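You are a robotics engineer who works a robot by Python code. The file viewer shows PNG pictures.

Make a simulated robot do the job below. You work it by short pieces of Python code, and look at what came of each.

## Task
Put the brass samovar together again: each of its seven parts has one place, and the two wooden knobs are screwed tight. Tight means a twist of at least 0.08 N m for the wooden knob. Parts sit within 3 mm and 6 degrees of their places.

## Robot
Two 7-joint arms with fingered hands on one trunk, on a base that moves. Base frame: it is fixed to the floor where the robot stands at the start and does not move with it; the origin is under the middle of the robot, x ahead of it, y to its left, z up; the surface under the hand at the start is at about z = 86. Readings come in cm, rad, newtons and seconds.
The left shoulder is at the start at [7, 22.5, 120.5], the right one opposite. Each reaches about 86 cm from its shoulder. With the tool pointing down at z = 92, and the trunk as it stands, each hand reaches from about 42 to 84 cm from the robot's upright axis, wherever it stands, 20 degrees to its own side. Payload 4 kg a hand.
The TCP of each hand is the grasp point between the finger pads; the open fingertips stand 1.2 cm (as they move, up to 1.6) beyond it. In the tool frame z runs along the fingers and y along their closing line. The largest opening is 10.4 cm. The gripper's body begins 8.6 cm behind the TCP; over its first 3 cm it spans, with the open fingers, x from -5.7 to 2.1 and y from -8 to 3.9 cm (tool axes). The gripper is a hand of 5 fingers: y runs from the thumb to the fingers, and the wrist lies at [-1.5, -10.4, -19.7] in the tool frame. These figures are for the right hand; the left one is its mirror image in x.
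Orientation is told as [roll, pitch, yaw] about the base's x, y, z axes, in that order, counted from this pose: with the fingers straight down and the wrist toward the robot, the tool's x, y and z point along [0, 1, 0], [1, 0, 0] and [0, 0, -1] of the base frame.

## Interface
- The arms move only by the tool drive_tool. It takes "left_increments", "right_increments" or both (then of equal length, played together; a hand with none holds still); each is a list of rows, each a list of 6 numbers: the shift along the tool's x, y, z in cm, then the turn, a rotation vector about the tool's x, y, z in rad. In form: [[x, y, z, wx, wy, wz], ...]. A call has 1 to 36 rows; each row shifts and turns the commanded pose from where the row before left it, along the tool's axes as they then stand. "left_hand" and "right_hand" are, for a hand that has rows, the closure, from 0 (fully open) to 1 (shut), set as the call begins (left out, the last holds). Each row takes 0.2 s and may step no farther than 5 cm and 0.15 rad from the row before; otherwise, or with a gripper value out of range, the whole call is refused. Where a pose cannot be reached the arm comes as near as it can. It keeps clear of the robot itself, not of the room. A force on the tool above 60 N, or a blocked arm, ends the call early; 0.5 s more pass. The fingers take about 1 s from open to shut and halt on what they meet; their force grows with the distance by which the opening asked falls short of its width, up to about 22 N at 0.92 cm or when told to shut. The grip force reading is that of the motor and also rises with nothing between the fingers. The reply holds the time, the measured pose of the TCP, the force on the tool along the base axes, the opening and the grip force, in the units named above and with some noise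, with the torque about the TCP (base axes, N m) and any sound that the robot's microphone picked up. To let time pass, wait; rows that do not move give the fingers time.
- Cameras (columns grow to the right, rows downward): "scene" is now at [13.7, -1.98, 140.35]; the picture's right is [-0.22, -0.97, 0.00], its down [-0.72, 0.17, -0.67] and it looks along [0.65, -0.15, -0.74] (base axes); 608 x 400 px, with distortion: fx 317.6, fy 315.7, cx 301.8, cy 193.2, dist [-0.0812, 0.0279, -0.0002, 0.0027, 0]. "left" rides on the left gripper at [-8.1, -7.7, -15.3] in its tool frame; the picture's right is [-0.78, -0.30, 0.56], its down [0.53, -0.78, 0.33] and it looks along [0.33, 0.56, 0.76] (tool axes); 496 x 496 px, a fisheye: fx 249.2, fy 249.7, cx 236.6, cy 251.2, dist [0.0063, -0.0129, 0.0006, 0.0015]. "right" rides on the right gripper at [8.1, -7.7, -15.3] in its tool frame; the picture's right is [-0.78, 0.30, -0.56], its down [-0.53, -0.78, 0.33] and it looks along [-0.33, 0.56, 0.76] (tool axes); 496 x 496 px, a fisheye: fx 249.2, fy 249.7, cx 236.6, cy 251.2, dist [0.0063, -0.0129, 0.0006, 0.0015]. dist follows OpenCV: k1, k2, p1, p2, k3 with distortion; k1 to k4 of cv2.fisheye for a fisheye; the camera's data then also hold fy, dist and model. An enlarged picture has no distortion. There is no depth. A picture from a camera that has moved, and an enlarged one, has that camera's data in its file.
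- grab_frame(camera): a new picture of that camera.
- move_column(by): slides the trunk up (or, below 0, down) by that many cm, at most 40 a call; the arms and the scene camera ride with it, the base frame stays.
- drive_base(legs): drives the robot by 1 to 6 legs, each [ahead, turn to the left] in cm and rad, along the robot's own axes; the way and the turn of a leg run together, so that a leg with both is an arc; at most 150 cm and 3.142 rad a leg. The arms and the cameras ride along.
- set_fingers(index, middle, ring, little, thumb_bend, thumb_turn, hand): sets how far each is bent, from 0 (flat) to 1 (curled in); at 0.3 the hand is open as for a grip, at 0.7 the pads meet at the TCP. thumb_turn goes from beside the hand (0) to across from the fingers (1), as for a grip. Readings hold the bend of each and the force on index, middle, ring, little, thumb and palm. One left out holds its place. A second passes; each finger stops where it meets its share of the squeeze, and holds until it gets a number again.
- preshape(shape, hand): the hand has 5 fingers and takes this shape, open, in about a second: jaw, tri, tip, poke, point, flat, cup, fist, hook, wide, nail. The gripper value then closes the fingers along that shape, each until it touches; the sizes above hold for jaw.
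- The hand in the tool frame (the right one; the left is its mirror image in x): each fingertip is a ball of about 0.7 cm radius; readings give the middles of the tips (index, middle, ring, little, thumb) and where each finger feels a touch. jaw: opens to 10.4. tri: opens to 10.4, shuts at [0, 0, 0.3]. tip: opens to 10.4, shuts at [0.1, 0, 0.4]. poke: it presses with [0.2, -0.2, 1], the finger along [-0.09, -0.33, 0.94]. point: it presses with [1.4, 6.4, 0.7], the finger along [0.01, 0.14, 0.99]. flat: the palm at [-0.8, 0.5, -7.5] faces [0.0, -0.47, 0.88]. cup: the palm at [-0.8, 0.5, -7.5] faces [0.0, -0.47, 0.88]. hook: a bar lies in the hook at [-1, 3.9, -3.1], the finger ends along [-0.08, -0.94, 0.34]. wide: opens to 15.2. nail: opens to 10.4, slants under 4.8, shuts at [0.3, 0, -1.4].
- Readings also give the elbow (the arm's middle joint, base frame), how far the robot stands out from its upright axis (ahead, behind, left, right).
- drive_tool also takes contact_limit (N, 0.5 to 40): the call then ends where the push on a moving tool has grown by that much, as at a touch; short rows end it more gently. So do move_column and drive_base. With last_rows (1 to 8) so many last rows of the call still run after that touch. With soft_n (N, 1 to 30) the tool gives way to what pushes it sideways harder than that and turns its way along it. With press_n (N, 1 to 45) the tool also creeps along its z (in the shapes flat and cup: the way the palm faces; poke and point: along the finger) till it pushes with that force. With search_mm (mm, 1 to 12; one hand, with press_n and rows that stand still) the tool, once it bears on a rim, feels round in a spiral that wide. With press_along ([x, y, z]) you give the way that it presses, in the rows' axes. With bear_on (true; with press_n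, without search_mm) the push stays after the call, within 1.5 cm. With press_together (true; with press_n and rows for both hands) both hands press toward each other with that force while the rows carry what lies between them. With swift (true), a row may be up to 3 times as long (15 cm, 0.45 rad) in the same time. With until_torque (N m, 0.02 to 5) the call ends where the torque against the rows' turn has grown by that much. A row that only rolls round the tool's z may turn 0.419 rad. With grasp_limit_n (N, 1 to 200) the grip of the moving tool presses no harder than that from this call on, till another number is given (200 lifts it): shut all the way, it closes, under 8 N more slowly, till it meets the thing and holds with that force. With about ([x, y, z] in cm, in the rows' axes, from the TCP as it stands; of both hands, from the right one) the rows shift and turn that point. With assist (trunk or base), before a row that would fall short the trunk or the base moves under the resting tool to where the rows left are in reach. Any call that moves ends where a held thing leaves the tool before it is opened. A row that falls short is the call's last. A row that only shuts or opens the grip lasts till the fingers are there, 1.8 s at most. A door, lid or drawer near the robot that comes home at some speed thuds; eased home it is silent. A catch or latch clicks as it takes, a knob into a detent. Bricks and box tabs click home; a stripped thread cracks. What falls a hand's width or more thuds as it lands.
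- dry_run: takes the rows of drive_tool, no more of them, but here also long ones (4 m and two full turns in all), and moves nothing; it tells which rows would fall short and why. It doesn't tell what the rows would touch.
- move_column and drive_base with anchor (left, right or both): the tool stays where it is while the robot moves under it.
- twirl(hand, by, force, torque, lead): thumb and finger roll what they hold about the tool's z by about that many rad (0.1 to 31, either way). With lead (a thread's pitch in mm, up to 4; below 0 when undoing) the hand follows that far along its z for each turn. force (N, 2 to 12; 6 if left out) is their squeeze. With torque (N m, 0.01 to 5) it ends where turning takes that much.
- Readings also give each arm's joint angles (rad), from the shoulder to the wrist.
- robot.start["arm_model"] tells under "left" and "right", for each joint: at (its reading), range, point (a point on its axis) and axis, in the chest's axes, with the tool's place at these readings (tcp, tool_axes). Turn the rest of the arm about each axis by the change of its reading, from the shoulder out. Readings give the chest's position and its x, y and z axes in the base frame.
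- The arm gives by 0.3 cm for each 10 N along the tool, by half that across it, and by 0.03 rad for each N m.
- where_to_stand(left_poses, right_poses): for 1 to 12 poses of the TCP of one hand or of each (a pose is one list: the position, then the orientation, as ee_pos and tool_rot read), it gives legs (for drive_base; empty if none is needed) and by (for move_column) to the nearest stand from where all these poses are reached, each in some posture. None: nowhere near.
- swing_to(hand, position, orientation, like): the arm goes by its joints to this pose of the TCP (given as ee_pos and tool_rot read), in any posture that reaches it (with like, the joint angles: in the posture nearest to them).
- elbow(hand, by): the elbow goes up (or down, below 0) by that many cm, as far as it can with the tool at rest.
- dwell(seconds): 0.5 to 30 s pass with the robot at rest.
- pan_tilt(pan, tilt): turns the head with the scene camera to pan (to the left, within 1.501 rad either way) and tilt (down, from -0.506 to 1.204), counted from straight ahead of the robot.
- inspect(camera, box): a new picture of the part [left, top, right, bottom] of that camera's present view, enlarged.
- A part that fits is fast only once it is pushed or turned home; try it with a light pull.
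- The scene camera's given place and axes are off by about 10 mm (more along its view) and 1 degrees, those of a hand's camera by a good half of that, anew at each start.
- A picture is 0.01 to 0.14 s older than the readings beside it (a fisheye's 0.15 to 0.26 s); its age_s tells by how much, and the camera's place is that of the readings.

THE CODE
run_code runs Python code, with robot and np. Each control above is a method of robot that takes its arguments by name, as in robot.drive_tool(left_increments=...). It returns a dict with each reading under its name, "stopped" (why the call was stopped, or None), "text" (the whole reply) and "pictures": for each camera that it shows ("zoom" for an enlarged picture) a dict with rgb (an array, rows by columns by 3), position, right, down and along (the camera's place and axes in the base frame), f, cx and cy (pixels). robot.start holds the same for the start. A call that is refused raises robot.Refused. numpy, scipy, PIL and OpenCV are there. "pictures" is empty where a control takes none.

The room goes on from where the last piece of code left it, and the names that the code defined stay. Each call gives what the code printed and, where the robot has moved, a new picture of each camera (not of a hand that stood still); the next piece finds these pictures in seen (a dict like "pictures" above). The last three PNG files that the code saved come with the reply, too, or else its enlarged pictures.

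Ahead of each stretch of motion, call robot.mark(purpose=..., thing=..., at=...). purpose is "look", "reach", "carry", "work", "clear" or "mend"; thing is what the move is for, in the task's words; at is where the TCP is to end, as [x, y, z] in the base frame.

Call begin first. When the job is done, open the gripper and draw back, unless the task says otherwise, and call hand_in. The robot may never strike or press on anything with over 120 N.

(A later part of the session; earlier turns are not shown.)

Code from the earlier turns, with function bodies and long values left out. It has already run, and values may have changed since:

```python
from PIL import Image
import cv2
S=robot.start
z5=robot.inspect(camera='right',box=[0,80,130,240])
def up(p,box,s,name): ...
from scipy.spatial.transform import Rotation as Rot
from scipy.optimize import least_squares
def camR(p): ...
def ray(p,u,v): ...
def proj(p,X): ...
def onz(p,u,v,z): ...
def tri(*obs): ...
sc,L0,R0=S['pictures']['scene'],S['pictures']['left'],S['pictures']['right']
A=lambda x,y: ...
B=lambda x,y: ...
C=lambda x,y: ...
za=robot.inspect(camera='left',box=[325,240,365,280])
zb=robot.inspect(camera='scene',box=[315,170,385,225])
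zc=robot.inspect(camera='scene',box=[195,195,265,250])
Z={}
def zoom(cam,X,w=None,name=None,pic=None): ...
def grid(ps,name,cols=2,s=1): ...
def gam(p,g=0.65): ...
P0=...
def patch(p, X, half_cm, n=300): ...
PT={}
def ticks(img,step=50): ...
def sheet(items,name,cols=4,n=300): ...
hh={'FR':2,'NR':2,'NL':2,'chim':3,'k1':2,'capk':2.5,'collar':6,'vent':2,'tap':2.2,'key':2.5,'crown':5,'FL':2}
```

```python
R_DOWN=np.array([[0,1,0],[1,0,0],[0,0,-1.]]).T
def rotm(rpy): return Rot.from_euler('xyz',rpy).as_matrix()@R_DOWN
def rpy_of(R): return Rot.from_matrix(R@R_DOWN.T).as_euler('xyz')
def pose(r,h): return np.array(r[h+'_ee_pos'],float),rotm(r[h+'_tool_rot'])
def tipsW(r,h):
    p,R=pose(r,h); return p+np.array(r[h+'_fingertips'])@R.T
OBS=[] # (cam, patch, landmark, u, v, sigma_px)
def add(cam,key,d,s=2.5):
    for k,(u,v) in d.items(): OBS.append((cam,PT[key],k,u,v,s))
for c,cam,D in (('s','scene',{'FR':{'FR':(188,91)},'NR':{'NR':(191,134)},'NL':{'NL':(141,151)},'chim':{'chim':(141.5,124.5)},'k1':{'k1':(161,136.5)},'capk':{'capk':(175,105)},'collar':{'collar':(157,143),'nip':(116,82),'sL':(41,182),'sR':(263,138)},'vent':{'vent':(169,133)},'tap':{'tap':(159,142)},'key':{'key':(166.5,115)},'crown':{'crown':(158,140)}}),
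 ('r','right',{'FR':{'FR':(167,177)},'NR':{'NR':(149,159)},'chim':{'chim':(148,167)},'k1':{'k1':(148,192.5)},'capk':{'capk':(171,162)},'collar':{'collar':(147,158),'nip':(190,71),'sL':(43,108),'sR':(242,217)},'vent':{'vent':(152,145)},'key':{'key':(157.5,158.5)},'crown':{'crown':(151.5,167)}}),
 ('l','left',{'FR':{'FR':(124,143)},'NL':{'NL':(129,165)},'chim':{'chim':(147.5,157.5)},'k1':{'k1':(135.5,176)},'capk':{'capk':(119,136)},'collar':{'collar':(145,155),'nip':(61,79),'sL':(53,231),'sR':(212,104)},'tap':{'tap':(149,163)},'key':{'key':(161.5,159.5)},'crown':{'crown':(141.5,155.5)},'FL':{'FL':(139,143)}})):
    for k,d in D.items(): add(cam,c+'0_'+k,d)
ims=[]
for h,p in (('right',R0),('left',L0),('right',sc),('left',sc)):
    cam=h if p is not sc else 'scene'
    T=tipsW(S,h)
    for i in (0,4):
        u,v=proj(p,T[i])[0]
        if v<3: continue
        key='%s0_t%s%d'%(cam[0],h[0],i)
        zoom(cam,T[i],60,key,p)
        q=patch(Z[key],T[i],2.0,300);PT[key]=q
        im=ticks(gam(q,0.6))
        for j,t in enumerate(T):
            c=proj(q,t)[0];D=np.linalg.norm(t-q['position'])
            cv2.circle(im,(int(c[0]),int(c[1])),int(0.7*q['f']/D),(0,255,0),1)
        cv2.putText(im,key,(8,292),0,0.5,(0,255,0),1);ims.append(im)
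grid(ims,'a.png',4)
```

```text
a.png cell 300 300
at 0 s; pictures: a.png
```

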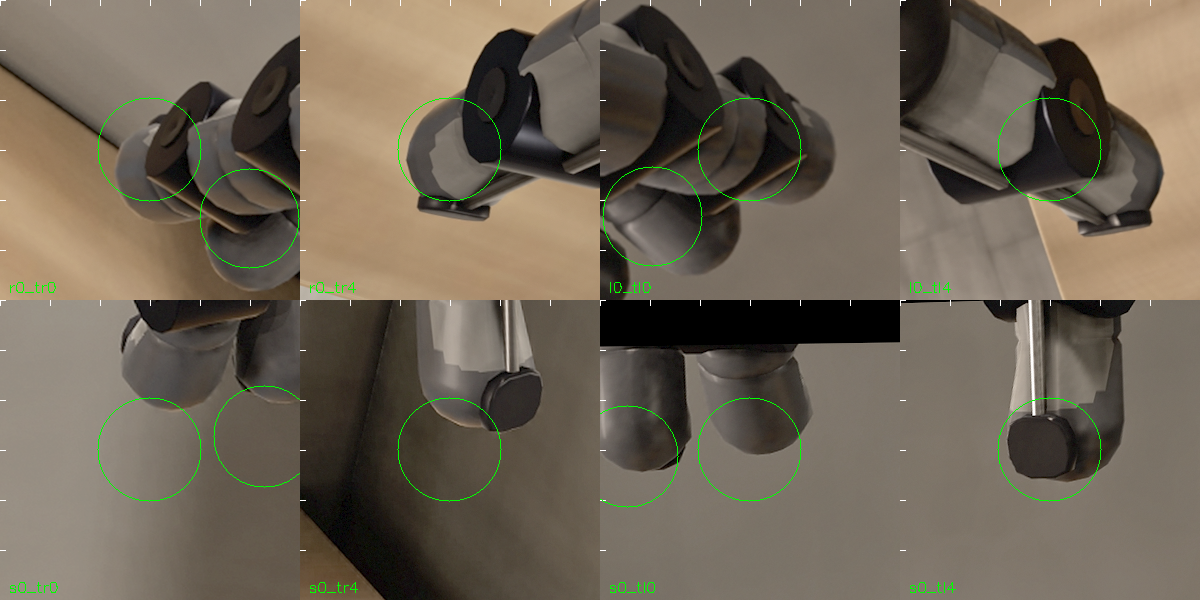

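```python
FIX=[] # (cam, patch, X, u, v, sigma)
for key,h,i,uv in (('r0_tr0','right',0,(167,171)),('r0_tr4','right',4,(158,155)),('l0_tl0','left',0,(184,153)),('l0_tl4','left',4,(213,170)),
  ('s0_tr0','right',0,(172,58)),('s0_tr4','right',4,(170,78)),('s0_tl0','left',0,(155,103)),('s0_tl4','left',4,(173,130))):
    FIX.append(({'r':'right','l':'left','s':'scene'}[key[0]],PT[key],tipsW(S,h)[i],uv[0],uv[1],8 if key[0]!='s' else 12))
CAL={c:np.zeros(6) for c in ('scene','right','left')}
def corr(p,cam,cal=None):
    c=(cal or CAL)[cam]
    o,Rb=p.get('base') or (np.array(p['position']),camR(p))
    dR=Rb@Rot.from_rotvec(c[3:]).as_matrix()@Rb.T
    q=dict(p);q['position']=o+Rb@c[:3]
    for k in ('right','down','along'): q[k]=dR@np.array(p[k])
    q.pop('base',None)
    return q
LM={k:np.array(v,float) for k,v in P0.items()}
LM.update(nip=np.array([59.,-22,90]),sL=np.array([56.,-17,90]),sR=np.array([54.,-26,90]))
EXTRA=[]
def bundle(verbose=True):
    global CAL
    names=[k for k in LM if any(o[2]==k for o in OBS)];cams=list(CAL)
    def unpack(x):
        return {c:x[6*i:6*i+6] for i,c in enumerate(cams)},{k:x[18+3*i:21+3*i] for i,k in enumerate(names)}
    def res(x):
        cal,lm=unpack(x);r=[]
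        for cam,p,k,u,v,s in OBS: r+=list((proj(corr(p,cam,cal),lm[k])[0]-(u,v))/s)
        for cam,p,X,u,v,s in FIX: r+=list((proj(corr(p,cam,cal),X)[0]-(u,v))/s)
        for c in cams:
            sg=[.6,.6,1,.012,.012,.012] if c=='scene' else [.4,.4,.6,.008,.008,.008]
            r+=list(cal[c]/sg)
        zs=np.array([lm[k][2] for k in ('FR','NR','NL','FL')]);r+=list((zs-zs.mean())/0.03)
        r+=list((lm['FR']+lm['NL']-lm['FL']-lm['NR'])[:2]/0.05)
        r.append((lm['sL'][2]-lm['sR'][2])/0.03)
        for f in EXTRA: r+=list(np.atleast_1d(f(lm)))
        return np.array(r)
    x0=np.r_[np.concatenate([CAL[c] for c in cams]),np.concatenate([LM[k] for k in names])]
    s=least_squares(res,x0,loss='soft_l1',f_scale=2)
    cal,lm=unpack(s.x);CAL.update(cal);LM.update(lm)
    sd=np.sqrt(np.diag(np.linalg.pinv(s.jac.T@s.jac)))
    if verbose:
        r=res(s.x);print('rms',np.sqrt(np.mean(r**2)))
        for i,o in enumerate(OBS):
            if np.abs(r[2*i:2*i+2]).max()>2: print('  big',o[0],o[2],r[2*i:2*i+2])
        print('fix',r[2*len(OBS):2*len(OBS)+2*len(FIX)])
        for c in cams: print(c,CAL[c][:3],np.degrees(CAL[c][3:]))
        for i,k in enumerate(names): print(k,LM[k],sd[18+3*i:21+3*i])
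bundle()
```

```text
rms 0.4300045256711614
fix [-1.19 -0.01  0.43  0.1   0.83  0.36 -1.83 -0.44  0.04  0.47  0.6  -0.82  0.79  0.58 -0.55 -1.23]
scene [-0.16  0.42  0.17] [-0.55 -0.45  0.67]
right [-0.07 -0.29 -0.33] [-0.04 -0.14  0.07]
left [-0.57 -0.08  0.33] [0.05 0.01 0.38]
FR [ 74.25 -28.93  87.03] [0.26 0.18 0.29]
NR [ 41.29 -29.24  87.04] [0.14 0.17 0.29]
NL [40.87 15.77 87.03] [0.14 0.14 0.29]
chim [ 59.41   3.94 110.99] [0.12 0.08 0.17]
k1 [69.73 -6.58 89.67] [0.21 0.11 0.28]
capk [ 68.44 -26.09  90.19] [0.22 0.16 0.28]
collar [ 55.26 -21.4   89.81] [0.18 0.15 0.32]
vent [ 44.11 -23.83  88.88] [0.13 0.14 0.28]
tap [48.25  3.85 98.04] [0.12 0.09 0.22]
key [ 46.56 -10.21  94.13] [0.12 0.1  0.25]
crown [ 68.51 -17.13  93.45] [0.22 0.13 0.28]
FL [73.85 16.07 87.04] [0.26 0.15 0.29]
nip [ 60.06 -21.33  88.57] [0.21 0.15 0.34]
sL [ 55.26 -16.56  88.74] [0.18 0.13 0.31]
sR [ 55.31 -26.21  88.74] [0.19 0.17 0.31]
at 0 s; pictures: none, as the robot has not moved
```

```python
def cc(key):
    p=Z[key] if key in Z else PT[key]
    return corr(p,{'s':'scene','r':'right','l':'left'}[key[0]])
def cp(key): return corr(PT[key],{'s':'scene','r':'right','l':'left'}[key[0]])
def circ(p,xy,pts,z=None,r=None,z0=90):
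    def res(x):
        zz=x[0] if z is None else z; rr=x[1] if r is None else r
        return [np.linalg.norm(onz(p,u,v,zz)[:2]-np.array(xy)[:2])-rr for u,v in pts]+[1e-4*(x[0]-z0),1e-4*(x[1]-1)]
    s=least_squares(res,[z0,r or 1]);return 'z %.2f r %.2f res %.2f'%(s.x[0] if z is None else z,s.x[1] if r is None else r,np.abs(s.fun[:-2]).max())
p=cc('s_lid');c=LM['collar']
print('lid top outer',circ(p,c,[(93,195),(511,218),(290,47),(315,361)],z0=88))
print('lid edge bottom',circ(p,c,[(315,369),(130,295),(470,310)],z0=88))
print('lid flat',circ(p,c,[(497,205),(315,339),(290,53),(115,150)],z0=88))
print('collar inner',circ(p,c,[(239,143),(378,147),(308,93),(309,197)]))
print('collar top outer',circ(p,c,[(225,143),(391,148),(309,208)]))
print('collar bottom outer',circ(p,c,[(218,185),(389,210),(305,252)],z0=88))
print('collar inner bottom',circ(p,c,[(300,152),(246,170),(360,180)],z0=88))
p=cc('s_rim');c=LM['chim'];o=lambda L:[(u-608,v-794) for u,v in L]
print('rim outer',circ(p,c,o([(712,1000),(1101,932),(950,853),(890,1078)]),z0=106))
print('rim inner',circ(p,c,o([(727,1000),(1081,935),(950,862),(880,1064)]),z0=106))
p=cp('l0_chim')
print('chim outer',circ(p,c,[(50,160),(245,160),(147,67),(147,255)],z0=111))
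print('chim flat outer',circ(p,c,[(56,158),(239,158),(147,69),(147,247)],z0=111))
print('chim flat inner',circ(p,c,[(64,158),(231,158),(147,77),(147,238)],z0=111))
p=cp('r0_crown');c=LM['crown']
print('crown top outer',circ(p,c,[(36,150),(267,185),(135,59),(170,275)],z0=93))
print('crown top inner',circ(p,c,[(47,150),(257,185),(135,68),(170,264)],z0=93))
print('crown bore top',circ(p,c,[(59,185),(199,215),(120,136)],z0=90))
print('crown bore bottom',circ(p,c,[(100,179),(168,240),(65,190)],z0=87))
p=cc('s_crown');o=lambda L:[(u,v-794) for u,v in L]
print('crown bottom outer',circ(p,c,o([(210,1068),(420,1068),(315,1137)]),z0=87))
print('crown band bottom',circ(p,c,o([(163,925),(476,925),(315,1025)]),z0=92))
p=cc('s_cap');c=LM['capk'];o=lambda L:[(u,v-397) for u,v in L]
print('cap disc top',circ(p,c,o([(222,578),(427,578),(325,643)]),z0=88))
print('cap disc bot',circ(p,c,o([(223,590),(425,590),(323,654)]),z0=88))
print('cap knob base',circ(p,c,o([(293,550),(370,550),(331,576)]),z0=89))
print('cap knob shoulder',circ(p,c,o([(294,507),(374,507),(334,532)]),z0=90))
print('cap plug bottom',circ(p,c,o([(320,677)]),z=87.03))
p=cc('s_k1');c=LM['k1'];o=lambda L:[(u-608,v-397) for u,v in L]
print('knob head top',circ(p,c,o([(857,560),(989,558),(923,514),(925,602)]),z0=89))
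print('knob head bot',circ(p,c,o([(861,596),(992,594),(927,639)]),z0=89))
print('knob foot',circ(p,c,o([(894,655),(974,655),(934,682)]),z0=87))
p=cc('s_vent');c=LM['vent'];o=lambda L:[(u-608,v) for u,v in L]
print('vent top edge',circ(p,c,o([(874,170),(985,180),(929,129),(925,220)]),z0=89))
print('vent bottom',circ(p,c,o([(863,215),(973,225),(916,264)]),z0=87))
p=cp('l0_tap');c=LM['tap']
print('tap outer',circ(p,c,[(70,163),(228,163),(149,86),(149,240)],z0=98))
print('tap chamfer',circ(p,c,[(97,163),(201,163),(149,112),(149,215)],z0=98))
p=cp('s0_tap')
print('tap chamfer',circ(p,c,[(108,145),(209,140),(159,102),(159,188)],z0=98))
print('tap bore',circ(p,c,[(118,150),(202,147),(160,116)],z0=98))
p=cc('s_key');c=LM['key']
print('stand top',circ(p,c,[(235,238),(400,236),(318,300)],z0=90))
print('stand bot',circ(p,c,[(238,300),(397,300),(317,365)],z0=87))
print('key collar',circ(p,c,[(270,226),(367,226),(318,262)],z0=90))
ps,pr,pl=cp('s0_key'),cp('r0_key'),cp('l0_key')
print('ridge near',tri((ps,169,128),(pr,151,172),(pl,166,174)),'far',tri((ps,164,102),(pr,164,145),(pl,157,145)))
print('left corner near',tri((ps,90,182),(pr,89,149),(pl,70,211)),'far',tri((ps,82,158),(pr,105,122),(pl,59,181)))
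print('right corner near',tri((ps,249,155),(pr,227,226),(pl,209,143)),'far',tri((ps,243,128),(pr,243,196),(pl,197,115)))
p=cp('r0_collar');print('nipple r',np.linalg.norm(onz(p,177,74,88.2)-onz(p,201,74,88.2))/2,'stud r',np.linalg.norm(onz(p,236,217,88.7)-onz(p,248,217,88.7))/2)
p=cc('l_k2');print('k2 edge',[onz(p,u,v,89.67) for u,v in [(198,262),(215,226),(250,216),(205,286)]])
```

```text
lid top outer z 87.47 r 6.31 res 0.04
lid edge bottom z 86.92 r 6.22 res 0.13
lid flat z 87.78 r 5.78 res 0.06
collar inner z 89.78 r 2.07 res 0.04
collar top outer z 89.70 r 2.45 res 0.03
collar bottom outer z 87.92 r 2.63 res 0.06
collar inner bottom z 87.13 r 2.07 res 0.05
rim outer z 107.40 r 6.01 res 0.28
rim inner z 107.45 r 5.43 res 0.21
chim outer z 110.91 r 1.98 res 0.02
chim flat outer z 111.14 r 1.85 res 0.01
chim flat inner z 111.16 r 1.68 res 0.01
crown top outer z 93.73 r 4.21 res 0.01
crown top inner z 93.75 r 3.83 res 0.01
crown bore top z 90.80 r 2.67 res 0.02
crown bore bottom z 87.82 r 2.40 res 0.06
crown bottom outer z 87.15 r 2.99 res 0.02
crown band bottom z 92.41 r 4.23 res 0.00
cap disc top z 88.07 r 2.11 res 0.02
cap disc bot z 87.75 r 2.09 res 0.00
cap knob base z 88.75 r 0.80 res 0.08
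cap knob shoulder z 89.90 r 0.81 res 0.00
cap plug bottom z 87.03 r 2.00 res 0.00
knob head top z 89.67 r 1.30 res 0.01
knob head bot z 88.70 r 1.31 res 0.02
knob foot z 87.04 r 0.82 res 0.01
vent top edge z 88.42 r 0.90 res 0.01
vent bottom z 87.17 r 0.91 res 0.04
tap outer z 98.01 r 1.18 res 0.02
tap chamfer z 98.03 r 0.78 res 0.02
tap chamfer z 97.98 r 0.79 res 0.03
tap bore z 97.87 r 0.64 res 0.01
stand top z 89.45 r 1.60 res 0.04
stand bot z 87.09 r 1.59 res 0.02
key collar z 89.75 r 0.94 res 0.01
ridge near (array([ 46.31, -10.21,  94.09]), [0.03, 0.04, 0.03]) far (array([ 46.82, -10.22,  94.17]), [0.02, 0.03, 0.02])
left corner near (array([46.28, -8.79, 92.98]), [0.03, 0.03, 0.05]) far (array([46.83, -8.8 , 92.96]), [0.02, 0.03, 0.04])
right corner near (array([ 46.31, -11.6 ,  92.85]), [0.02, 0.03, 0.02]) far (array([ 46.87, -11.61,  92.88]), [0.02, 0.01, 0.02])
nipple r 0.5471419780315954 stud r 0.2668686666586613
k2 edge [array([72.07,  8.01, 89.67]), array([72.74,  7.09, 89.67]), array([72.48,  6.19, 89.67]), array([71.37,  8.21, 89.67])]
at 0 s; pictures: none, as the robot has not moved
```

```python
scC,LC,RC=corr(sc,'scene'),corr(L0,'left'),corr(R0,'right')
A=lambda x,y:(LC,290+(x+.5)/4-.5,170+(y+.5)/4-.5)
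B=lambda x,y:(RC,(x+.5)/3-.5,70+(y+.5)/3-.5)
C=lambda x,y:(scC,30+(x+.5)/2.5-.5,80+(y+.5)/2.5-.5)
print('table far edge',onz(cc('l0_FL'),0,138,86.3),onz(cc('l0_FL'),222,0,86.3),onz(*C(148,226),86.3),onz(*C(975,89),86.3))
print('handle R far',tri(A(546,255),B(288,274),C(600,112)),'near',tri(A(622,366),B(221,346),C(613,156)))
print('handle L far',tri(A(113,548),C(313,158)),'near',tri(A(168,662),C(306,207)))
print('clock lower corner (left cam, right cam)',ray(LC,304,107),ray(RC,328,103))
for x in (72,75,78,81):
    o,d=ray(LC,304,107);o2,d2=ray(RC,328,103);print(x,o+d*(x-o[0])/d[0],o2+d2*(x-o2[0])/d2[0])
def drawc(im,p,xy,z,r,col=(0,255,0),s=1,dots=60):
    a=np.linspace(0,2*np.pi,dots,endpoint=False)
    for u,v in proj(p,np.c_[xy[0]+r*np.cos(a),xy[1]+r*np.sin(a),z+0*a]):
        if abs(u)<5000 and abs(v)<5000: cv2.circle(im,(int(round((u+.5)*s-.5)),int(round((v+.5)*s-.5))),1,col,-1)
zoom('left',[59.4,3.9,105],130,'l_body',L0);zoom('scene',[59.4,3.9,100],230,'s_body',sc)
ims=[]
for k in ('l_body','s_body','s_rim'):
    p=cc(k);im=gam(p,.7).copy()
    drawc(im,p,LM['chim'],107.4,6.0);drawc(im,p,LM['chim'],107.4,5.43);drawc(im,p,LM['chim'],104.5,7.7,(255,0,0));drawc(im,p,LM['chim'],97,7.7,(0,255,255))
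    ims.append(im)
grid(ims,'a.png',2)
```

```text
table far edge [81.53 21.62 86.3 ] [81.51 12.79 86.3 ] [80.36 39.17 86.3 ] [ 81.29 -51.78  86.3 ]
handle R far (array([ 62.19,  -6.48, 104.55]), [0.12, 0.07, 0.07]) near (array([ 57.04,  -6.54, 104.44]), [0.08, 0.11, 0.06])
handle L far (array([ 62.04,  14.44, 104.6 ]), [0.07, 0.07]) near (array([ 56.96,  14.49, 104.42]), [0.12, 0.12])
clock lower corner (left cam, right cam) (array([ 52.03,   7.18, 142.95]), array([ 0.79, -0.22, -0.58])) (array([ 42.2 , -18.52, 133.23]), array([ 0.95, -0.23, -0.22]))
72 [ 72.     1.68 128.35] [ 72.   -25.63 126.43]
75 [ 75.     0.85 126.16] [ 75.   -26.35 125.74]
78 [ 78.     0.02 123.96] [ 78.   -27.06 125.06]
81 [ 81.    -0.8  121.77] [ 81.   -27.78 124.38]
a.png cell 608 496
at 0 s; pictures: a.png
```

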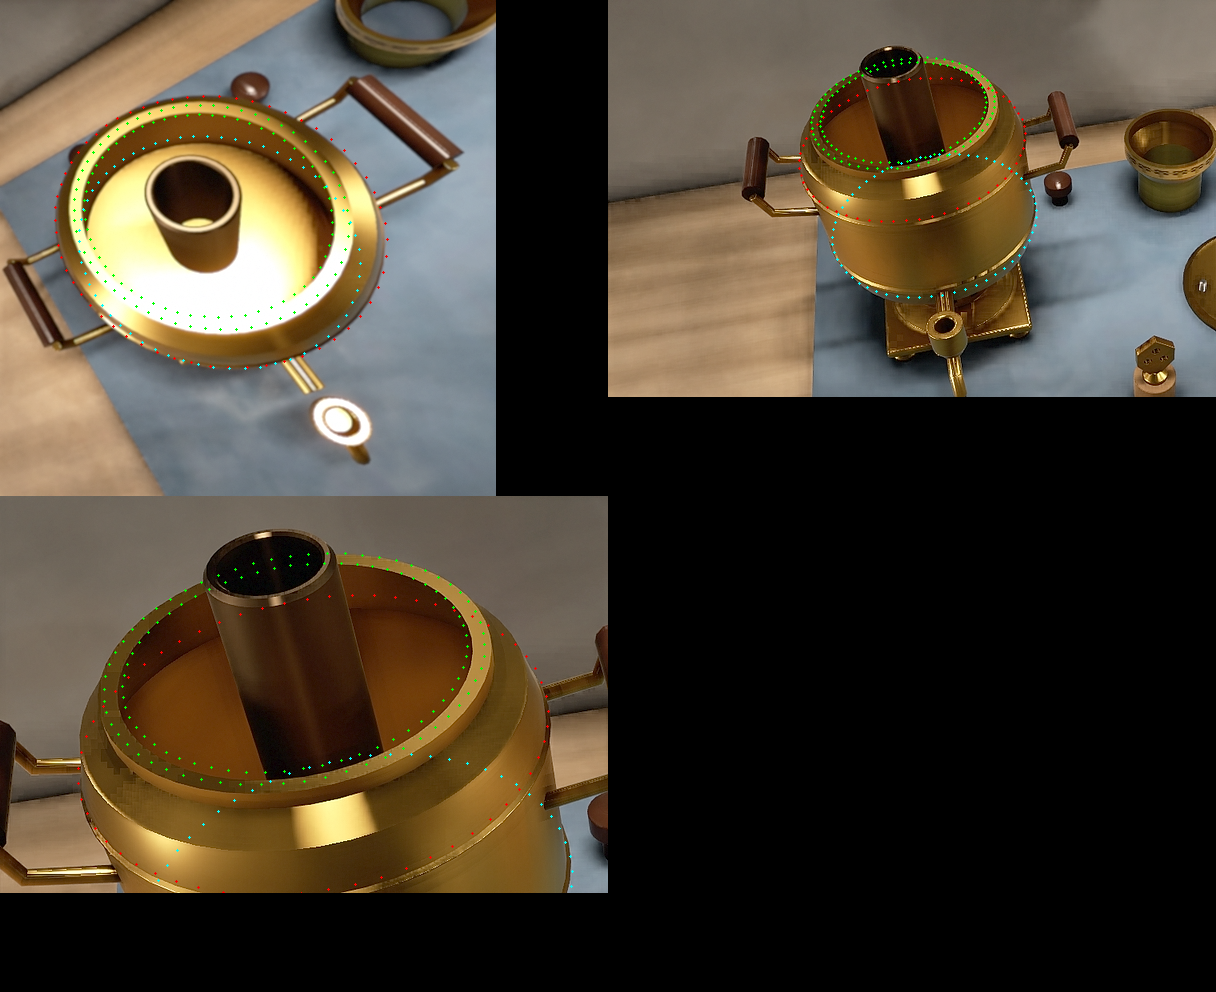

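```python
p5=corr(z5['pictures']['zoom'],'right')
print('box corner',tri((LC,304,107),(p5,386,68)),'WIND',tri((LC,342,70),(p5,461,106)))
p=cc('s_rim');o=lambda L:[(u,v-496) for u,v in L]
pl_=cc('l_body')
def circ2(views,x0):
    def res(x): return [np.linalg.norm(onz(p,u,v,x[2])[:2]-x[:2])-x[3] for p,pts in views for u,v in pts]
    s=least_squares(res,x0);return s.x,np.abs(s.fun).max()
print('rim outer',circ2([(p,o([(104,705),(493,635),(345,555),(280,791),(170,772),(420,738)])),(pl_,[(69,205),(354,235),(185,100),(230,331)])],[59.4,3.9,107,6]))

# ---------- motion helpers
LAST=S
def upd(r):
    global LAST
    LAST=r;return r
def show(r,hs=('right',),tips=False):
    print('stopped:',r['stopped'],'t',r['clock'])
    for h in hs:
        print(h,'pos',r[h+'_ee_pos'],'rot',r[h+'_tool_rot'],'F',r[h+'_wrist_force'],'M',r[h+'_moment'],'open',r[h+'_opening'],'ff',r[h+'_finger forces'])
        if tips: print('  tips',r[h+'_fingertips'],'elbow',r[h+'_elbow'],'q',r[h+'_joint angles'])
    known=set(S.keys())
    for l in r['text'].split('\n'):
        if l.split(':')[0] not in known and l.strip(): print('  |',l)
CMD={h:pose(S,h) for h in ('left','right')}
from scipy.spatial.transform import Slerp
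from scipy.interpolate import CubicSpline,PchipInterpolator
def yawR(deg,tilt=None):
    R=Rot.from_euler('z',deg,degrees=True).as_matrix()@R_DOWN
    if tilt is not None: R=Rot.from_rotvec(np.radians(tilt)).as_matrix()@R
    return R
def plan(start,wps,step=3.0,rstep=0.12,ease=True):
    # smooth path through waypoints [(pos,R)], sampled into poses
    P=[np.array(start[0],float)]+[np.array(w[0],float) for w in wps];Rs=[start[1]]
    for w in wps: Rs.append(w[1] if w[1] is not None else Rs[-1])
    rv=[Rot.from_matrix(R@Rs[0].T).as_rotvec() for R in Rs]
    d=[max(np.linalg.norm(P[i+1]-P[i])/step,np.linalg.norm(rv[i+1]-rv[i])/rstep,1e-3) for i in range(len(P)-1)]
    t=np.r_[0,np.cumsum(d)];f=PchipInterpolator(t,np.c_[np.array(P),np.array(rv)])
    n=max(1,int(np.ceil(t[-1]*(1.25 if ease and t[-1]>2 else 1)-1e-6)))
    while True:
        s=np.linspace(0,1,n+1)
        if ease and n>2: s=0.5*s+0.5*(3*s**2-2*s**3)
        Y=f(s*t[-1]);D=np.diff(Y,axis=0)
        if np.linalg.norm(D[:,:3],axis=1).max()<4.8 and np.linalg.norm(D[:,3:],axis=1).max()<0.145: break
        n+=1
    return [(y[:3],Rot.from_rotvec(y[3:]).as_matrix()@Rs[0]) for y in Y[1:]]
def rows_of(start,poses):
    p,R=start;rows=[]
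    for q,Q in poses:
        rows.append([float(v) for v in np.r_[R.T@(q-p),Rot.from_matrix(R.T@Q).as_rotvec()]]);p,R=q,Q
    return rows
def go(h,wps,step=3.0,rstep=0.12,grip=None,dry=False,ease=True,hold=0,start=None,**kw):
    st=start or CMD[h];ps=plan(st,wps,step,rstep,ease);rows=rows_of(st,ps)+[[0.]*6]*hold
    if dry:
        r=robot.dry_run(**{h+'_increments':rows});print(len(rows),'rows;',r['text']);return ps
    a={h+'_increments':rows}
    if grip is not None: a[h+'_hand']=float(grip)
    r=upd(robot.drive_tool(**a,**kw))
    if r['stopped'] or 'press_n' in kw or 'soft_n' in kw: CMD[h]=pose(r,h)
    else: CMD[h]=ps[-1]
    return r
c=LM['collar']
go('right',[([c[0],c[1],95],yawR(45)),([c[0],c[1],89.6],None)],dry=True)
for P,ya in (([55.26,-21.4,89.6],45),([59.4,3.94,115],45),([59.4,3.94,109.6],45),([69.7,-6.6,89.5],85),([59.4,-.9,111],10),([44.1,-23.8,88.3],45),([46.5,-10.2,92.6],0),([48.25,3.85,101],0),([68.4,-26.1,89.8],20),([68.5,-17.1,93],20)):
    print(P,robot.where_to_stand(right_poses=[list(P)+list(rpy_of(yawR(ya)))])['text'])
```

```text
box corner (array([ 75.84,   0.64, 125.48]), [0.06, 0.06]) WIND (array([ 75.03,  -5.44, 127.64]), [0.05, 0.05])
rim outer (array([ 59.55,   3.89, 107.23,   6.16]), np.float64(0.2537188083920716))
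13 rows; right hand would fall short: row 8, 10 (row 8: joint 7 at its end (1 is at the shoulder); short by 2.2 cm and 0.052 rad; another posture of the arm reaches the last pose; with assist the robot looks for a place from which the rows are in reach)
right fingertips at the last pose, as now bent (base frame): [[58.9, -16.9, 89.3], [60.2, -18.0, 89.2], [61.4, -19.2, 89.6], [62.3, -20.4, 91.5], [51.1, -25.6, 89.4]]
[55.26, -21.4, 89.6] legs: []
by: 0.0
[59.4, 3.94, 115] legs: []
by: 0.0
[59.4, 3.94, 109.6] legs: []
by: 0.0
[69.7, -6.6, 89.5] legs: [[15.0, 0.0]]
by: 0.0
[59.4, -0.9, 111] legs: []
by: 0.0
[44.1, -23.8, 88.3] legs: []
by: 0.0
[46.5, -10.2, 92.6] legs: []
by: 0.0
[48.25, 3.85, 101] legs: []
by: 0.0
[68.4, -26.1, 89.8] legs: [[7.5, 0.0]]
by: 0.0
[68.5, -17.1, 93] legs: [[7.5, 0.0]]
by: 0.0
at 0 s; pictures: scene
```

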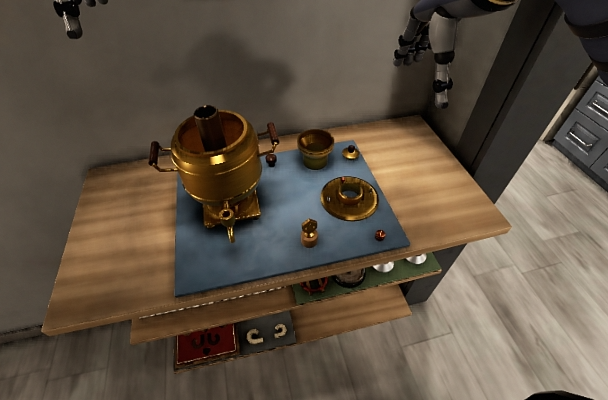

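```python
AM=S['arm_model']
def fk(h,q):
    m=AM[h];R=np.eye(3);t=np.zeros(3);pts=[];axs=[]
    for i in range(7):
        a=np.array(m['axis'][i]);a=a/np.linalg.norm(a);p=np.array(m['point'][i])
        pts.append(R@p+t);axs.append(R@a)
        Ri=Rot.from_rotvec(a*(q[i]-m['at'][i])).as_matrix()
        t=t+R@(p-Ri@p);R=R@Ri
    return R@np.array(m['tcp'])+t,R@np.array(m['tool_axes']).T,np.array(pts),np.array(axs)
def ik(h,p,R,q0,chest,w_center=0.0,iters=60):
    rg=np.array(AM[h]['range']);q=np.array(q0,float);p=np.array(p)-chest
    for it in range(iters):
        x,Q,pts,axs=fk(h,q)
        e=np.r_[(p-x)/30,Rot.from_matrix(R@Q.T).as_rotvec()]
        J=np.r_[np.cross(axs,x-pts).T/30,axs.T]
        Jp=J.T@np.linalg.inv(J@J.T+1e-3*np.eye(6));dq=Jp@e
        if w_center and it<iters-8:
            lo=q-rg[:,0];hi=rg[:,1]-q;g=np.exp(-lo/0.2)-np.exp(-hi/0.2)
            dq+=(np.eye(7)-np.linalg.pinv(J)@J)@g*w_center
        n=np.abs(dq).max()
        if n>0.3:dq*=0.3/n
        q=np.clip(q+dq,rg[:,0],rg[:,1])
        if not w_center and np.linalg.norm(e)<1e-4:break
    x,Q,pts,axs=fk(h,q)
    err=np.linalg.norm(p-x)+30*np.linalg.norm(Rot.from_matrix(R@Q.T).as_rotvec())
    return q,err,min((q-rg[:,0]).min(),(rg[:,1]-q).min()),pts+chest
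q0r=np.array(S['right_joint angles']);q0l=np.array(S['left_joint angles'])
def track(h,q,start,wps,chest):
    out=[]
    for p,R in plan(start,wps,4,0.14,False):
        q,err,mg,pts=ik(h,p,R,q,chest,0.3,20);out.append((err,mg))
    o=np.array(out);return q,o[:,0].max(),o[:,1].min(),pts
for ch in ([0,0,120.44],[9,0,120.44],[9,0,128],[12,0,130]):
    ch=np.array(ch,float);print('chest',ch)
    for P,yas in (([55.26,-21.4,89.6],(-45,0,25,45)),([59.4,3.94,116],(0,25,45)),([69.7,-6.6,89.5],(70,90)),([59.4,-.9,112],(0,30)),([44.1,-23.8,88.3],(0,45,90)),([64.2,3.9,111],(45,90)),([46.5,-10.2,92.6],(0,)),([48.25,3.85,104],(0,90)),([68.4,-26.1,89.8],(0,30)),([68.5,-17.1,93],(0,30))):
        for ya in yas:
            q,e,m,pts=track('right',q0r,(CMD['right'][0]+ch-[0,0,120.44],CMD['right'][1]),[(P,yawR(ya))],ch)
            print(' ',P,ya,'err %.1f mg %.2f'%(e,m),q,pts[3])
```

```text
31.36]
  [48.25, 3.85, 104] 90 err 16.9 mg 0.00 [ 1.32  0.37 -1.14  1.66 -1.55  1.32 -3.  ] [ 37.62 -32.85 113.62]
  [68.4, -26.1, 89.8] 0 err 0.0 mg 0.35 [ 1.36  0.75 -1.56  1.36 -2.15  0.9  -2.33] [ 31.87 -43.56 115.01]
  [68.4, -26.1, 89.8] 30 err 8.9 mg 0.00 [ 1.39  0.76 -1.6   1.19 -1.56  0.73 -3.  ] [ 31.85 -43.76 115.74]
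  [68.5, -17.1, 93] 0 err 0.0 mg 0.34 [ 1.45  0.59 -1.62  1.39 -2.18  1.02 -2.16] [ 35.25 -39.27 116.93]
  [68.5, -17.1, 93] 30 err 0.0 mg 0.04 [ 1.53  0.63 -1.75  1.28 -1.66  0.73 -2.96] [ 34.77 -40.34 118.94]
chest [  9.     0.   120.44]
  [55.26, -21.4, 89.6] -45 err 0.0 mg 0.25 [ 1.64  0.73 -2.05  2.16 -2.27  1.62 -0.81] [ 41.7  -43.24 121.38]
  [55.26, -21.4, 89.6] 0 err 0.0 mg 0.22 [ 1.2   1.09 -1.56  2.26 -2.55  1.24 -1.79] [ 31.95 -50.75 114.18]
  [55.26, -21.4, 89.6] 25 err 0.0 mg 0.27 [ 1.1   1.18 -1.43  2.2  -2.32  0.92 -2.38] [ 28.83 -52.31 114.21]
  [55.26, -21.4, 89.6] 45 err 0.0 mg 0.08 [ 1.41  1.2  -1.76  2.09 -1.94  0.67 -2.92] [ 29.52 -52.54 117.89]
  [59.4, 3.94, 116] 0 err 0.0 mg 0.29 [ 2.14  0.23 -1.73  1.75 -1.67  1.42 -1.61] [ 43.52 -28.07 137.87]
  [59.4, 3.94, 116] 25 err 0.0 mg 0.31 [ 1.99  0.36 -1.57  1.79 -1.72  1.29 -2.07] [ 44.86 -32.27 133.24]
  [59.4, 3.94, 116] 45 err 0.0 mg 0.32 [ 1.87  0.42 -1.46  1.76 -1.62  1.21 -2.51] [ 45.48 -34.06 129.88]
  [69.7, -6.6, 89.5] 70 err 24.2 mg 0.00 [ 1.23  0.49 -1.33  1.28 -1.55  0.99 -3.  ] [ 44.37 -36.41 110.79]
  [69.7, -6.6, 89.5] 90 err 42.3 mg 0.00 [ 1.17  0.28 -1.04  0.92 -1.55  1.33 -3.  ] [ 45.99 -30.05 108.81]
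  [59.4, -0.9, 112] 0 err 0.0 mg 0.30 [ 2.04  0.38 -1.73  1.91 -1.8   1.42 -1.58] [ 44.06 -32.96 134.42]
  [59.4, -0.9, 112] 30 err 0.0 mg 0.32 [ 1.83  0.53 -1.51  1.93 -1.8   1.27 -2.2 ] [ 44.39 -37.54 128.17]
  [44.1, -23.8, 88.3] 0 err 5.1 mg 0.00 [ 0.94  1.33 -1.55  2.51 -2.81  1.26 -1.68] [ 23.85 -54.09 114.74]
  [44.1, -23.8, 88.3] 45 err 0.0 mg 0.08 [ 0.96  1.5  -1.48  2.4  -2.17  0.63 -2.85] [ 19.56 -55.28 118.18]
  [44.1, -23.8, 88.3] 90 err 36.4 mg 0.00 [ 0.29  1.09 -0.45  2.1  -1.52  1.29 -3.  ] [ 22.31 -51.37 105.65]
  [64.2, 3.9, 111] 45 err 0.0 mg 0.33 [ 1.76  0.39 -1.51  1.63 -1.69  1.12 -2.61] [ 46.66 -33.21 126.54]
  [64.2, 3.9, 111] 90 err 23.3 mg 0.00 [ 1.43  0.2  -0.97  1.26 -1.55  1.52 -3.  ] [ 48.51 -27.29 117.02]
  [46.5, -10.2, 92.6] 0 err 0.0 mg 0.01 [ 1.6   0.64 -1.97  2.49 -2.48  1.56 -1.17] [ 43.57 -40.71 120.49]
  [48.25, 3.85, 104] 0 err 0.0 mg 0.23 [ 2.06  0.15 -1.83  2.18 -1.86  1.43 -1.07] [ 45.32 -25.44 135.41]
  [48.25, 3.85, 104] 90 err 7.2 mg 0.00 [ 1.43  0.5  -1.31  2.02 -1.55  1.16 -3.  ] [ 45.69 -36.52 116.75]
  [68.4, -26.1, 89.8] 0 err 0.0 mg 0.35 [ 1.26  0.96 -1.49  1.77 -2.32  1.02 -2.14] [ 35.46 -48.49 114.29]
  [68.4, -26.1, 89.8] 30 err 0.0 mg 0.07 [ 1.47  1.   -1.77  1.64 -1.78  0.66 -2.93] [ 35.3  -49.22 118.16]
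  [68.5, -17.1, 93] 0 err 0.0 mg 0.33 [ 1.42  0.77 -1.61  1.8  -2.31  1.16 -1.94] [ 40.71 -44.09 116.53]
  [68.5, -17.1, 93] 30 err 0.0 mg 0.34 [ 1.43  0.85 -1.61  1.72 -1.97  0.84 -2.67] [ 39.03 -45.94 117.03]
chest [  9.   0. 128.]
  [55.26, -21.4, 89.6] -45 err 0.0 mg 0.25 [ 1.44  0.69 -2.07  2.04 -2.44  1.56 -0.77] [ 42.15 -42.23 123.68]
  [55.26, -21.4, 89.6] 0 err 0.0 mg 0.11 [ 1.05  1.03 -1.63  2.14 -2.75  1.13 -1.71] [ 32.16 -49.73 118.55]
  [55.26, -21.4, 89.6] 25 err 0.0 mg 0.28 [ 0.94  1.12 -1.48  2.07 -2.53  0.79 -2.32] [ 29.2  -51.3  118.62]
  [55.26, -21.4, 89.6] 45 err 0.0 mg 0.24 [ 1.42  1.1  -2.01  1.98 -2.16  0.45 -2.75] [ 32.21 -51.09 124.63]
  [59.4, 3.94, 116] 0 err 0.0 mg 0.30 [ 2.    0.23 -1.78  1.84 -1.85  1.39 -1.48] [ 45.82 -27.98 141.15]
  [59.4, 3.94, 116] 25 err 0.0 mg 0.31 [ 1.84  0.37 -1.63  1.88 -1.9   1.24 -1.97] [ 46.32 -32.6  136.39]
  [59.4, 3.94, 116] 45 err 0.0 mg 0.33 [ 1.75  0.44 -1.54  1.84 -1.79  1.11 -2.43] [ 46.19 -34.72 133.55]
  [69.7, -6.6, 89.5] 70 err 28.7 mg 0.00 [ 1.12  0.43 -1.35  1.14 -1.54  0.89 -3.  ] [ 43.88 -34.59 115.03]
  [69.7, -6.6, 89.5] 90 err 49.4 mg 0.00 [ 1.12  0.18 -1.06  0.66 -1.54  1.24 -3.  ] [ 45.86 -26.7  114.49]
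  [59.4, -0.9, 112] 0 err 0.0 mg 0.31 [ 1.88  0.38 -1.78  1.97 -1.99  1.4  -1.48] [ 46.   -32.83 137.24]
  [59.4, -0.9, 112] 30 err 0.0 mg 0.33 [ 1.68  0.54 -1.58  1.98 -2.    1.2  -2.13] [ 45.06 -37.89 131.23]
  [44.1, -23.8, 88.3] 0 err 9.2 mg 0.00 [ 0.59  1.24 -1.42  2.42 -2.86  1.18 -1.66] [ 23.31 -53.   117.61]
  [44.1, -23.8, 88.3] 45 err 0.0 mg 0.12 [ 0.87  1.39 -1.62  2.25 -2.47  0.5  -2.7 ] [ 22.02 -54.58 122.81]
  [44.1, -23.8, 88.3] 90 err 41.1 mg 0.00 [ 0.47  1.14 -0.88  1.96 -1.51  1.02 -3.  ] [ 23.93 -51.84 115.04]
  [64.2, 3.9, 111] 45 err 0.0 mg 0.33 [ 1.65  0.4  -1.59  1.68 -1.84  1.01 -2.55] [ 47.   -33.65 130.53]
  [64.2, 3.9, 111] 90 err 24.9 mg 0.00 [ 1.34  0.25 -1.08  1.31 -1.55  1.38 -3.  ] [ 47.74 -28.86 121.41]
  [46.5, -10.2, 92.6] 0 err 0.0 mg 0.05 [ 1.44  0.6  -2.11  2.38 -2.73  1.5  -1.12] [ 43.76 -39.76 123.19]
  [48.25, 3.85, 104] 0 err 0.0 mg 0.19 [ 1.85  0.11 -1.93  2.17 -2.1   1.47 -0.98] [ 47.89 -24.11 136.5 ]
  [48.25, 3.85, 104] 90 err 8.0 mg 0.00 [ 1.58  0.52 -1.72  2.01 -1.57  0.8  -3.  ] [ 45.67 -37.04 127.92]
  [68.4, -26.1, 89.8] 0 err 0.0 mg 0.35 [ 1.16  0.91 -1.57  1.66 -2.45  0.88 -2.05] [ 35.98 -47.3  119.23]
  [68.4, -26.1, 89.8] 30 err 0.0 mg 0.14 [ 1.47  0.91 -2.02  1.53 -1.81  0.41 -2.86] [ 37.59 -47.34 125.07]
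  [68.5, -17.1, 93] 0 err 0.0 mg 0.34 [ 1.3   0.73 -1.67  1.71 -2.45  1.05 -1.87] [ 40.78 -43.13 120.8 ]
  [68.5, -17.1, 93] 30 err 0.0 mg 0.36 [ 1.34  0.8  -1.71  1.63 -2.08  0.68 -2.61] [ 39.58 -44.88 122.12]
chest [ 12.   0. 130.]
  [55.26, -21.4, 89.6] -45 err 0.0 mg 0.20 [ 1.39  0.69 -2.12  2.1  -2.51  1.58 -0.68] [ 44.91 -42.2  124.34]
  [55.26, -21.4, 89.6] 0 err 0.2 mg 0.00 [ 0.94  1.05 -1.62  2.18 -2.86  1.14 -1.66] [ 33.59 -50.12 119.22]
  [55.26, -21.4, 89.6] 25 err 0.0 mg 0.21 [ 0.77  1.14 -1.38  2.12 -2.65  0.79 -2.28] [ 30.01 -51.68 119.08]
  [55.26, -21.4, 89.6] 45 err 0.0 mg 0.27 [ 1.23  1.15 -1.89  2.03 -2.31  0.48 -2.69] [ 33.03 -51.88 124.38]
  [59.4, 3.94, 116] 0 err 0.0 mg 0.30 [ 2.    0.22 -1.8   1.94 -1.88  1.4  -1.36] [ 48.9  -27.75 143.06]
  [59.4, 3.94, 116] 25 err 0.0 mg 0.31 [ 1.83  0.38 -1.65  1.99 -1.96  1.26 -1.86] [ 49.39 -32.8  137.89]
  [59.4, 3.94, 116] 45 err 0.0 mg 0.33 [ 1.72  0.46 -1.55  1.96 -1.87  1.12 -2.32] [ 49.11 -35.3  134.63]
  [69.7, -6.6, 89.5] 70 err 25.7 mg 0.00 [ 1.12  0.51 -1.47  1.28 -1.55  0.78 -3.  ] [ 45.97 -36.73 117.28]
  [69.7, -6.6, 89.5] 90 err 45.2 mg 0.00 [ 1.03  0.3  -1.11  0.92 -1.55  1.17 -3.  ] [ 46.92 -30.46 114.22]
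  [59.4, -0.9, 112] 0 err 0.0 mg 0.31 [ 1.87  0.37 -1.81  2.07 -2.03  1.42 -1.36] [ 49.17 -32.62 138.89]
  [59.4, -0.9, 112] 30 err 0.0 mg 0.33 [ 1.65  0.56 -1.6   2.09 -2.08  1.23 -2.02] [ 47.92 -38.32 132.25]
  [44.1, -23.8, 88.3] 0 err 15.9 mg 0.00 [ 0.39  1.24 -1.33  2.45 -2.86  1.2  -1.63] [ 24.18 -53.05 118.51]
  [44.1, -23.8, 88.3] 45 err 0.0 mg 0.08 [ 0.59  1.4  -1.44  2.28 -2.66  0.47 -2.6 ] [ 23.34 -54.69 123.93]
  [44.1, -23.8, 88.3] 90 err 41.6 mg 0.00 [ 0.54  1.22 -1.1   2.01 -1.5   0.85 -3.  ] [ 26.46 -52.87 119.33]
  [64.2, 3.9, 111] 45 err 0.0 mg 0.33 [ 1.61  0.43 -1.6   1.8  -1.93  1.03 -2.44] [ 49.75 -34.52 131.29]
  [64.2, 3.9, 111] 90 err 21.9 mg 0.00 [ 1.31  0.32 -1.15  1.48 -1.55  1.3  -3.  ] [ 49.98 -31.15 122.46]
  [46.5, -10.2, 92.6] 0 err 0.0 mg 0.00 [ 1.44  0.52 -2.25  2.4  -2.8   1.54 -0.96] [ 48.06 -37.4  124.99]
  [48.25, 3.85, 104] 0 err 0.0 mg 0.13 [ 1.83  0.04 -1.97  2.23 -2.13  1.5  -0.85] [ 51.13 -21.99 137.69]
  [48.25, 3.85, 104] 90 err 2.0 mg 0.00 [ 1.82  0.44 -2.05  2.11 -1.61  0.5  -3.  ] [ 48.92 -34.84 136.65]
  [68.4, -26.1, 89.8] 0 err 0.0 mg 0.31 [ 1.08  0.95 -1.56  1.74 -2.56  0.88 -1.98] [ 37.29 -48.2  120.18]
  [68.4, -26.1, 89.8] 30 err 0.0 mg 0.27 [ 1.37  0.97 -1.94  1.62 -2.01  0.42 -2.73] [ 38.68 -48.63 125.33]
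  [68.5, -17.1, 93] 0 err 0.0 mg 0.32 [ 1.27  0.77 -1.72  1.8  -2.54  1.06 -1.78] [ 42.86 -43.98 122.2 ]
  [68.5, -17.1, 93] 30 err 0.0 mg 0.36 [ 1.26  0.85 -1.69  1.72 -2.22  0.69 -2.51] [ 41.08 -45.97 122.73]
at 0 s; pictures: none, as the robot has not moved
```

```python
ch0=np.array([0.07,0.03,120.44])
qf=q0r.copy();qf[4]+=np.pi;qf[5]*=-1;qf[6]+=np.pi
print(fk('right',qf)[0]+ch0,qf)
pre=np.array([54.5,-22.3,101]);q1,e,m,pts=track('right',qf,CMD['right'],[(pre,yawR(40))],ch0);print(q1,e,m,pts[3])
for s in np.linspace(0,1,11):
    x,Q,pts,_=fk('right',q0r+(q1-q0r)*s);x=x+ch0
    print('%.1f'%s,'tcp',x,'cam',x+Q@[8.1,-7.7,-15.3],'fing',x+Q@[0,6.5,0],'thumb',x+Q@[0,-6.5,0],'wrist',pts[5]+ch0)
for ch in ([0,0,120.44],[10,0,120.44]):
    ch=np.array(ch,float);print('chest',ch)
    for P,R in (([55.26,-21.4,89.6],yawR(40)),([59.4,3.94,116],yawR(40)),([69.7,-6.6,89.5],yawR(80)),([59.4,-.9,112],yawR(15)),([44.1,-23.8,88.3],yawR(45)),([64.2,3.9,111],yawR(70)),([46.5,-10.2,92.6],yawR(90,[0,-35,0])),([48.25,3.85,104],yawR(90,[0,-35,0])),([68.4,-26.1,89.8],yawR(20)),([68.5,-17.1,93],yawR(30))):
        q,e,m,pts=track('right',q1,(pre+ch-ch0,yawR(40)),[(P,R)],ch)
        print(' ',P,'err %.1f mg %.2f'%(e,m),q,pts[3])
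```

```text
[ 49.86 -26.75 117.68] [ 1.34  0.95 -0.67  2.04  1.19 -1.88  0.81]
[ 1.19  1.04 -1.08  1.87  1.39 -1.13  0.08] 6.996219273687856e-14 0.37912774762039336 [ 24.36 -50.01 114.6 ]
0.0 tcp [ 49.86 -26.75 117.69] cam [ 42.14 -18.65 132.97] fing [ 56.36 -26.75 117.7 ] thumb [ 43.36 -26.76 117.67] wrist [ 39.39 -28.25 137.4 ]
0.1 tcp [ 47.81 -17.35 117.89] cam [ 42.08 -17.45 135.95] fing [ 54.23 -16.62 117.16] thumb [ 41.39 -18.09 118.62] wrist [ 40.55 -28.26 136.03]
0.2 tcp [ 44.51 -10.01 122.02] cam [ 43.67 -18.5  138.94] fing [ 50.55  -8.58 120.08] thumb [ 38.48 -11.44 123.96] wrist [ 41.64 -28.31 134.58]
0.3 tcp [ 42.99  -6.37 129.13] cam [ 47.28 -21.31 139.96] fing [ 48.05  -3.94 125.85] thumb [ 37.93  -8.79 132.41] wrist [ 42.67 -28.39 133.05]
0.4 tcp [ 45.34  -6.76 136.38] cam [ 51.75 -24.55 137.56] fing [ 48.74  -2.99 132.32] thumb [ 41.94 -10.53 140.44] wrist [ 43.62 -28.52 131.46]
0.5 tcp [ 51.55 -10.24 140.31] cam [ 55.05 -26.82 131.84] fing [ 53.03  -5.06 136.68] thumb [ 50.07 -15.43 143.94] wrist [ 44.49 -28.69 129.8 ]
0.6 tcp [ 59.4  -15.06 138.54] cam [ 55.51 -27.33 124.64] fing [ 59.55  -8.85 136.63] thumb [ 59.26 -21.27 140.46] wrist [ 45.27 -28.9  128.08]
0.7 tcp [ 65.56 -19.41 130.96] cam [ 52.99 -26.16 118.5 ] fing [ 65.72 -12.92 131.3 ] thumb [ 65.4  -25.9  130.62] wrist [ 45.96 -29.15 126.31]
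0.8 tcp [ 67.16 -22.07 119.81] cam [ 48.89 -24.14 115.23] fing [ 68.74 -16.07 121.72] thumb [ 65.58 -28.08 117.9 ] wrist [ 46.56 -29.44 124.49]
0.9 tcp [ 63.12 -22.82 108.69] cam [ 45.25 -22.22 114.95] fing [ 66.73 -17.73 110.52] thumb [ 59.51 -27.9  106.86] wrist [ 47.06 -29.78 122.63]
1.0 tcp [ 54.5 -22.3 101. ] cam [ 43.39 -21.04 116.3 ] fing [ 59.48 -18.12 101.  ] thumb [ 49.52 -26.48 101.  ] wrist [ 47.46 -30.16 120.73]
chest [  0.     0.   120.44]
  [55.26, -21.4, 89.6] err 0.0 mg 0.65 [ 1.02  0.98 -1.19  1.79  1.22 -0.9   0.06] [ 24.22 -48.94 110.64]
  [59.4, 3.94, 116] err 0.0 mg 0.65 [ 1.73  0.29 -1.33  1.41  1.4  -1.3   0.45] [ 38.66 -30.08 126.09]
  [69.7, -6.6, 89.5] err 0.0 mg 0.35 [ 1.32  0.09 -1.17  0.38  1.75 -1.23 -1.27] [ 39.19 -23.49 113.04]
  [59.4, -0.9, 112] err 0.0 mg 0.59 [ 1.7   0.38 -1.4   1.6   1.17 -1.41  0.96] [ 38.02 -33.   124.86]
  [44.1, -23.8, 88.3] err 0.0 mg 0.39 [ 0.87  1.28 -1.21  2.13  1.2  -0.76  0.07] [ 15.96 -53.6  113.78]
  [64.2, 3.9, 111] err 0.0 mg 0.58 [ 1.6   0.17 -1.25  0.99  1.68 -1.27 -0.43] [ 39.77 -26.34 122.19]
  [46.5, -10.2, 92.6] err 0.0 mg 0.27 [ 0.98  0.99 -1.3   2.24  0.87 -0.77 -0.44] [ 23.72 -49.   109.96]
  [48.25, 3.85, 104] err 0.0 mg 0.39 [ 1.38  0.51 -1.35  2.11  0.95 -1.09 -0.12] [ 36.19 -37.04 115.18]
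  [68.4, -26.1, 89.8] err 0.0 mg 0.73 [ 1.14  0.74 -1.18  1.27  1.16 -0.92  0.15] [ 30.59 -43.39 110.51]
  [68.5, -17.1, 93] err 0.0 mg 0.73 [ 1.22  0.61 -1.21  1.28  1.19 -0.99  0.1 ] [ 33.69 -39.77 111.46]
chest [ 10.     0.   120.44]
  [55.26, -21.4, 89.6] err 0.0 mg 0.36 [ 0.91  1.21 -1.2   2.16  1.07 -0.86  0.3 ] [ 28.08 -52.66 112.73]
  [59.4, 3.94, 116] err 0.0 mg 0.55 [ 1.79  0.4  -1.34  1.81  1.4  -1.35  0.76] [ 47.35 -33.47 127.56]
  [69.7, -6.6, 89.5] err 0.0 mg 0.70 [ 1.17  0.49 -1.23  1.27  1.62 -1.1  -0.77] [ 44.86 -36.26 109.22]
  [59.4, -0.9, 112] err 0.0 mg 0.48 [ 1.8   0.47 -1.46  1.97  1.23 -1.48  1.26] [ 46.46 -35.66 127.58]
  [44.1, -23.8, 88.3] err 0.0 mg 0.08 [ 0.75  1.52 -1.28  2.43  0.94 -0.63  0.3 ] [ 19.75 -55.37 118.31]
  [64.2, 3.9, 111] err 0.0 mg 0.64 [ 1.58  0.37 -1.26  1.53  1.6  -1.24 -0.06] [ 48.42 -32.69 121.24]
  [46.5, -10.2, 92.6] err 3.5 mg 0.00 [ 0.85  1.1  -1.34  2.51  0.56 -0.87 -0.19] [ 29.77 -51.04 109.74]
  [48.25, 3.85, 104] err 0.0 mg 0.10 [ 1.41  0.48 -1.4   2.42  0.81 -1.27  0.19] [ 46.82 -35.99 115.91]
  [68.4, -26.1, 89.8] err 0.0 mg 0.66 [ 1.03  1.   -1.18  1.74  1.03 -0.94  0.42] [ 33.96 -49.26 111.07]
  [68.5, -17.1, 93] err 0.0 mg 0.66 [ 1.12  0.84 -1.21  1.76  1.06 -1.04  0.39] [ 38.47 -45.75 110.94]
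at 0 s; pictures: none, as the robot has not moved
```

```python
robot.mark(purpose='reach',thing='lid',at=[55.3,-21.4,89.6])
r=upd(robot.preshape(shape='tri',hand='right'));show(r,tips=True)
try:
    r=upd(robot.swing_to(hand='right',position=[float(v) for v in pre],orientation=[float(v) for v in rpy_of(yawR(40))],like=[float(v) for v in q1]));show(r,tips=True)
    CMD['right']=(pre.copy(),yawR(40))
except robot.Refused as e: print('refused',e)
```

```text
stopped: None t 0.9
right pos [49.85, -26.82, 117.67] rot [0.0, 0.0, -0.001] F [0.4, -0.4, 0.1] M [0.01, 0.01, 0.0] open 10.22 ff [0.0, 0.0, 0.0, 0.1, 0.1, 0.0]
  tips [[0.9, 5.82, 0.2], [-0.87, 5.88, 0.41], [-2.44, -0.7, -5.12], [-3.73, -0.78, -5.58], [-0.01, -5.97, 0.13]] elbow [26.99, -48.5, 117.38] q [1.339, 0.948, -0.672, 2.039, -1.948, 1.876, -2.332]
stopped: None t 6.1
right pos [54.48, -22.23, 101.02] rot [-0.001, 0.003, 0.703] F [0.5, 0.2, 0.2] M [0.0, -0.02, -0.02] open 10.22 ff [0.0, 0.0, 0.1, 0.0, 0.1, 0.0]
  tips [[0.9, 5.82, 0.2], [-0.87, 5.88, 0.41], [-2.45, -0.76, -5.5], [-3.63, -0.77, -6.24], [0.0, -5.95, 0.21]] elbow [24.29, -49.99, 113.91] q [1.141, 1.021, -1.014, 1.871, 1.367, -1.164, 0.07]
at 6 s; pictures: scene, right
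```

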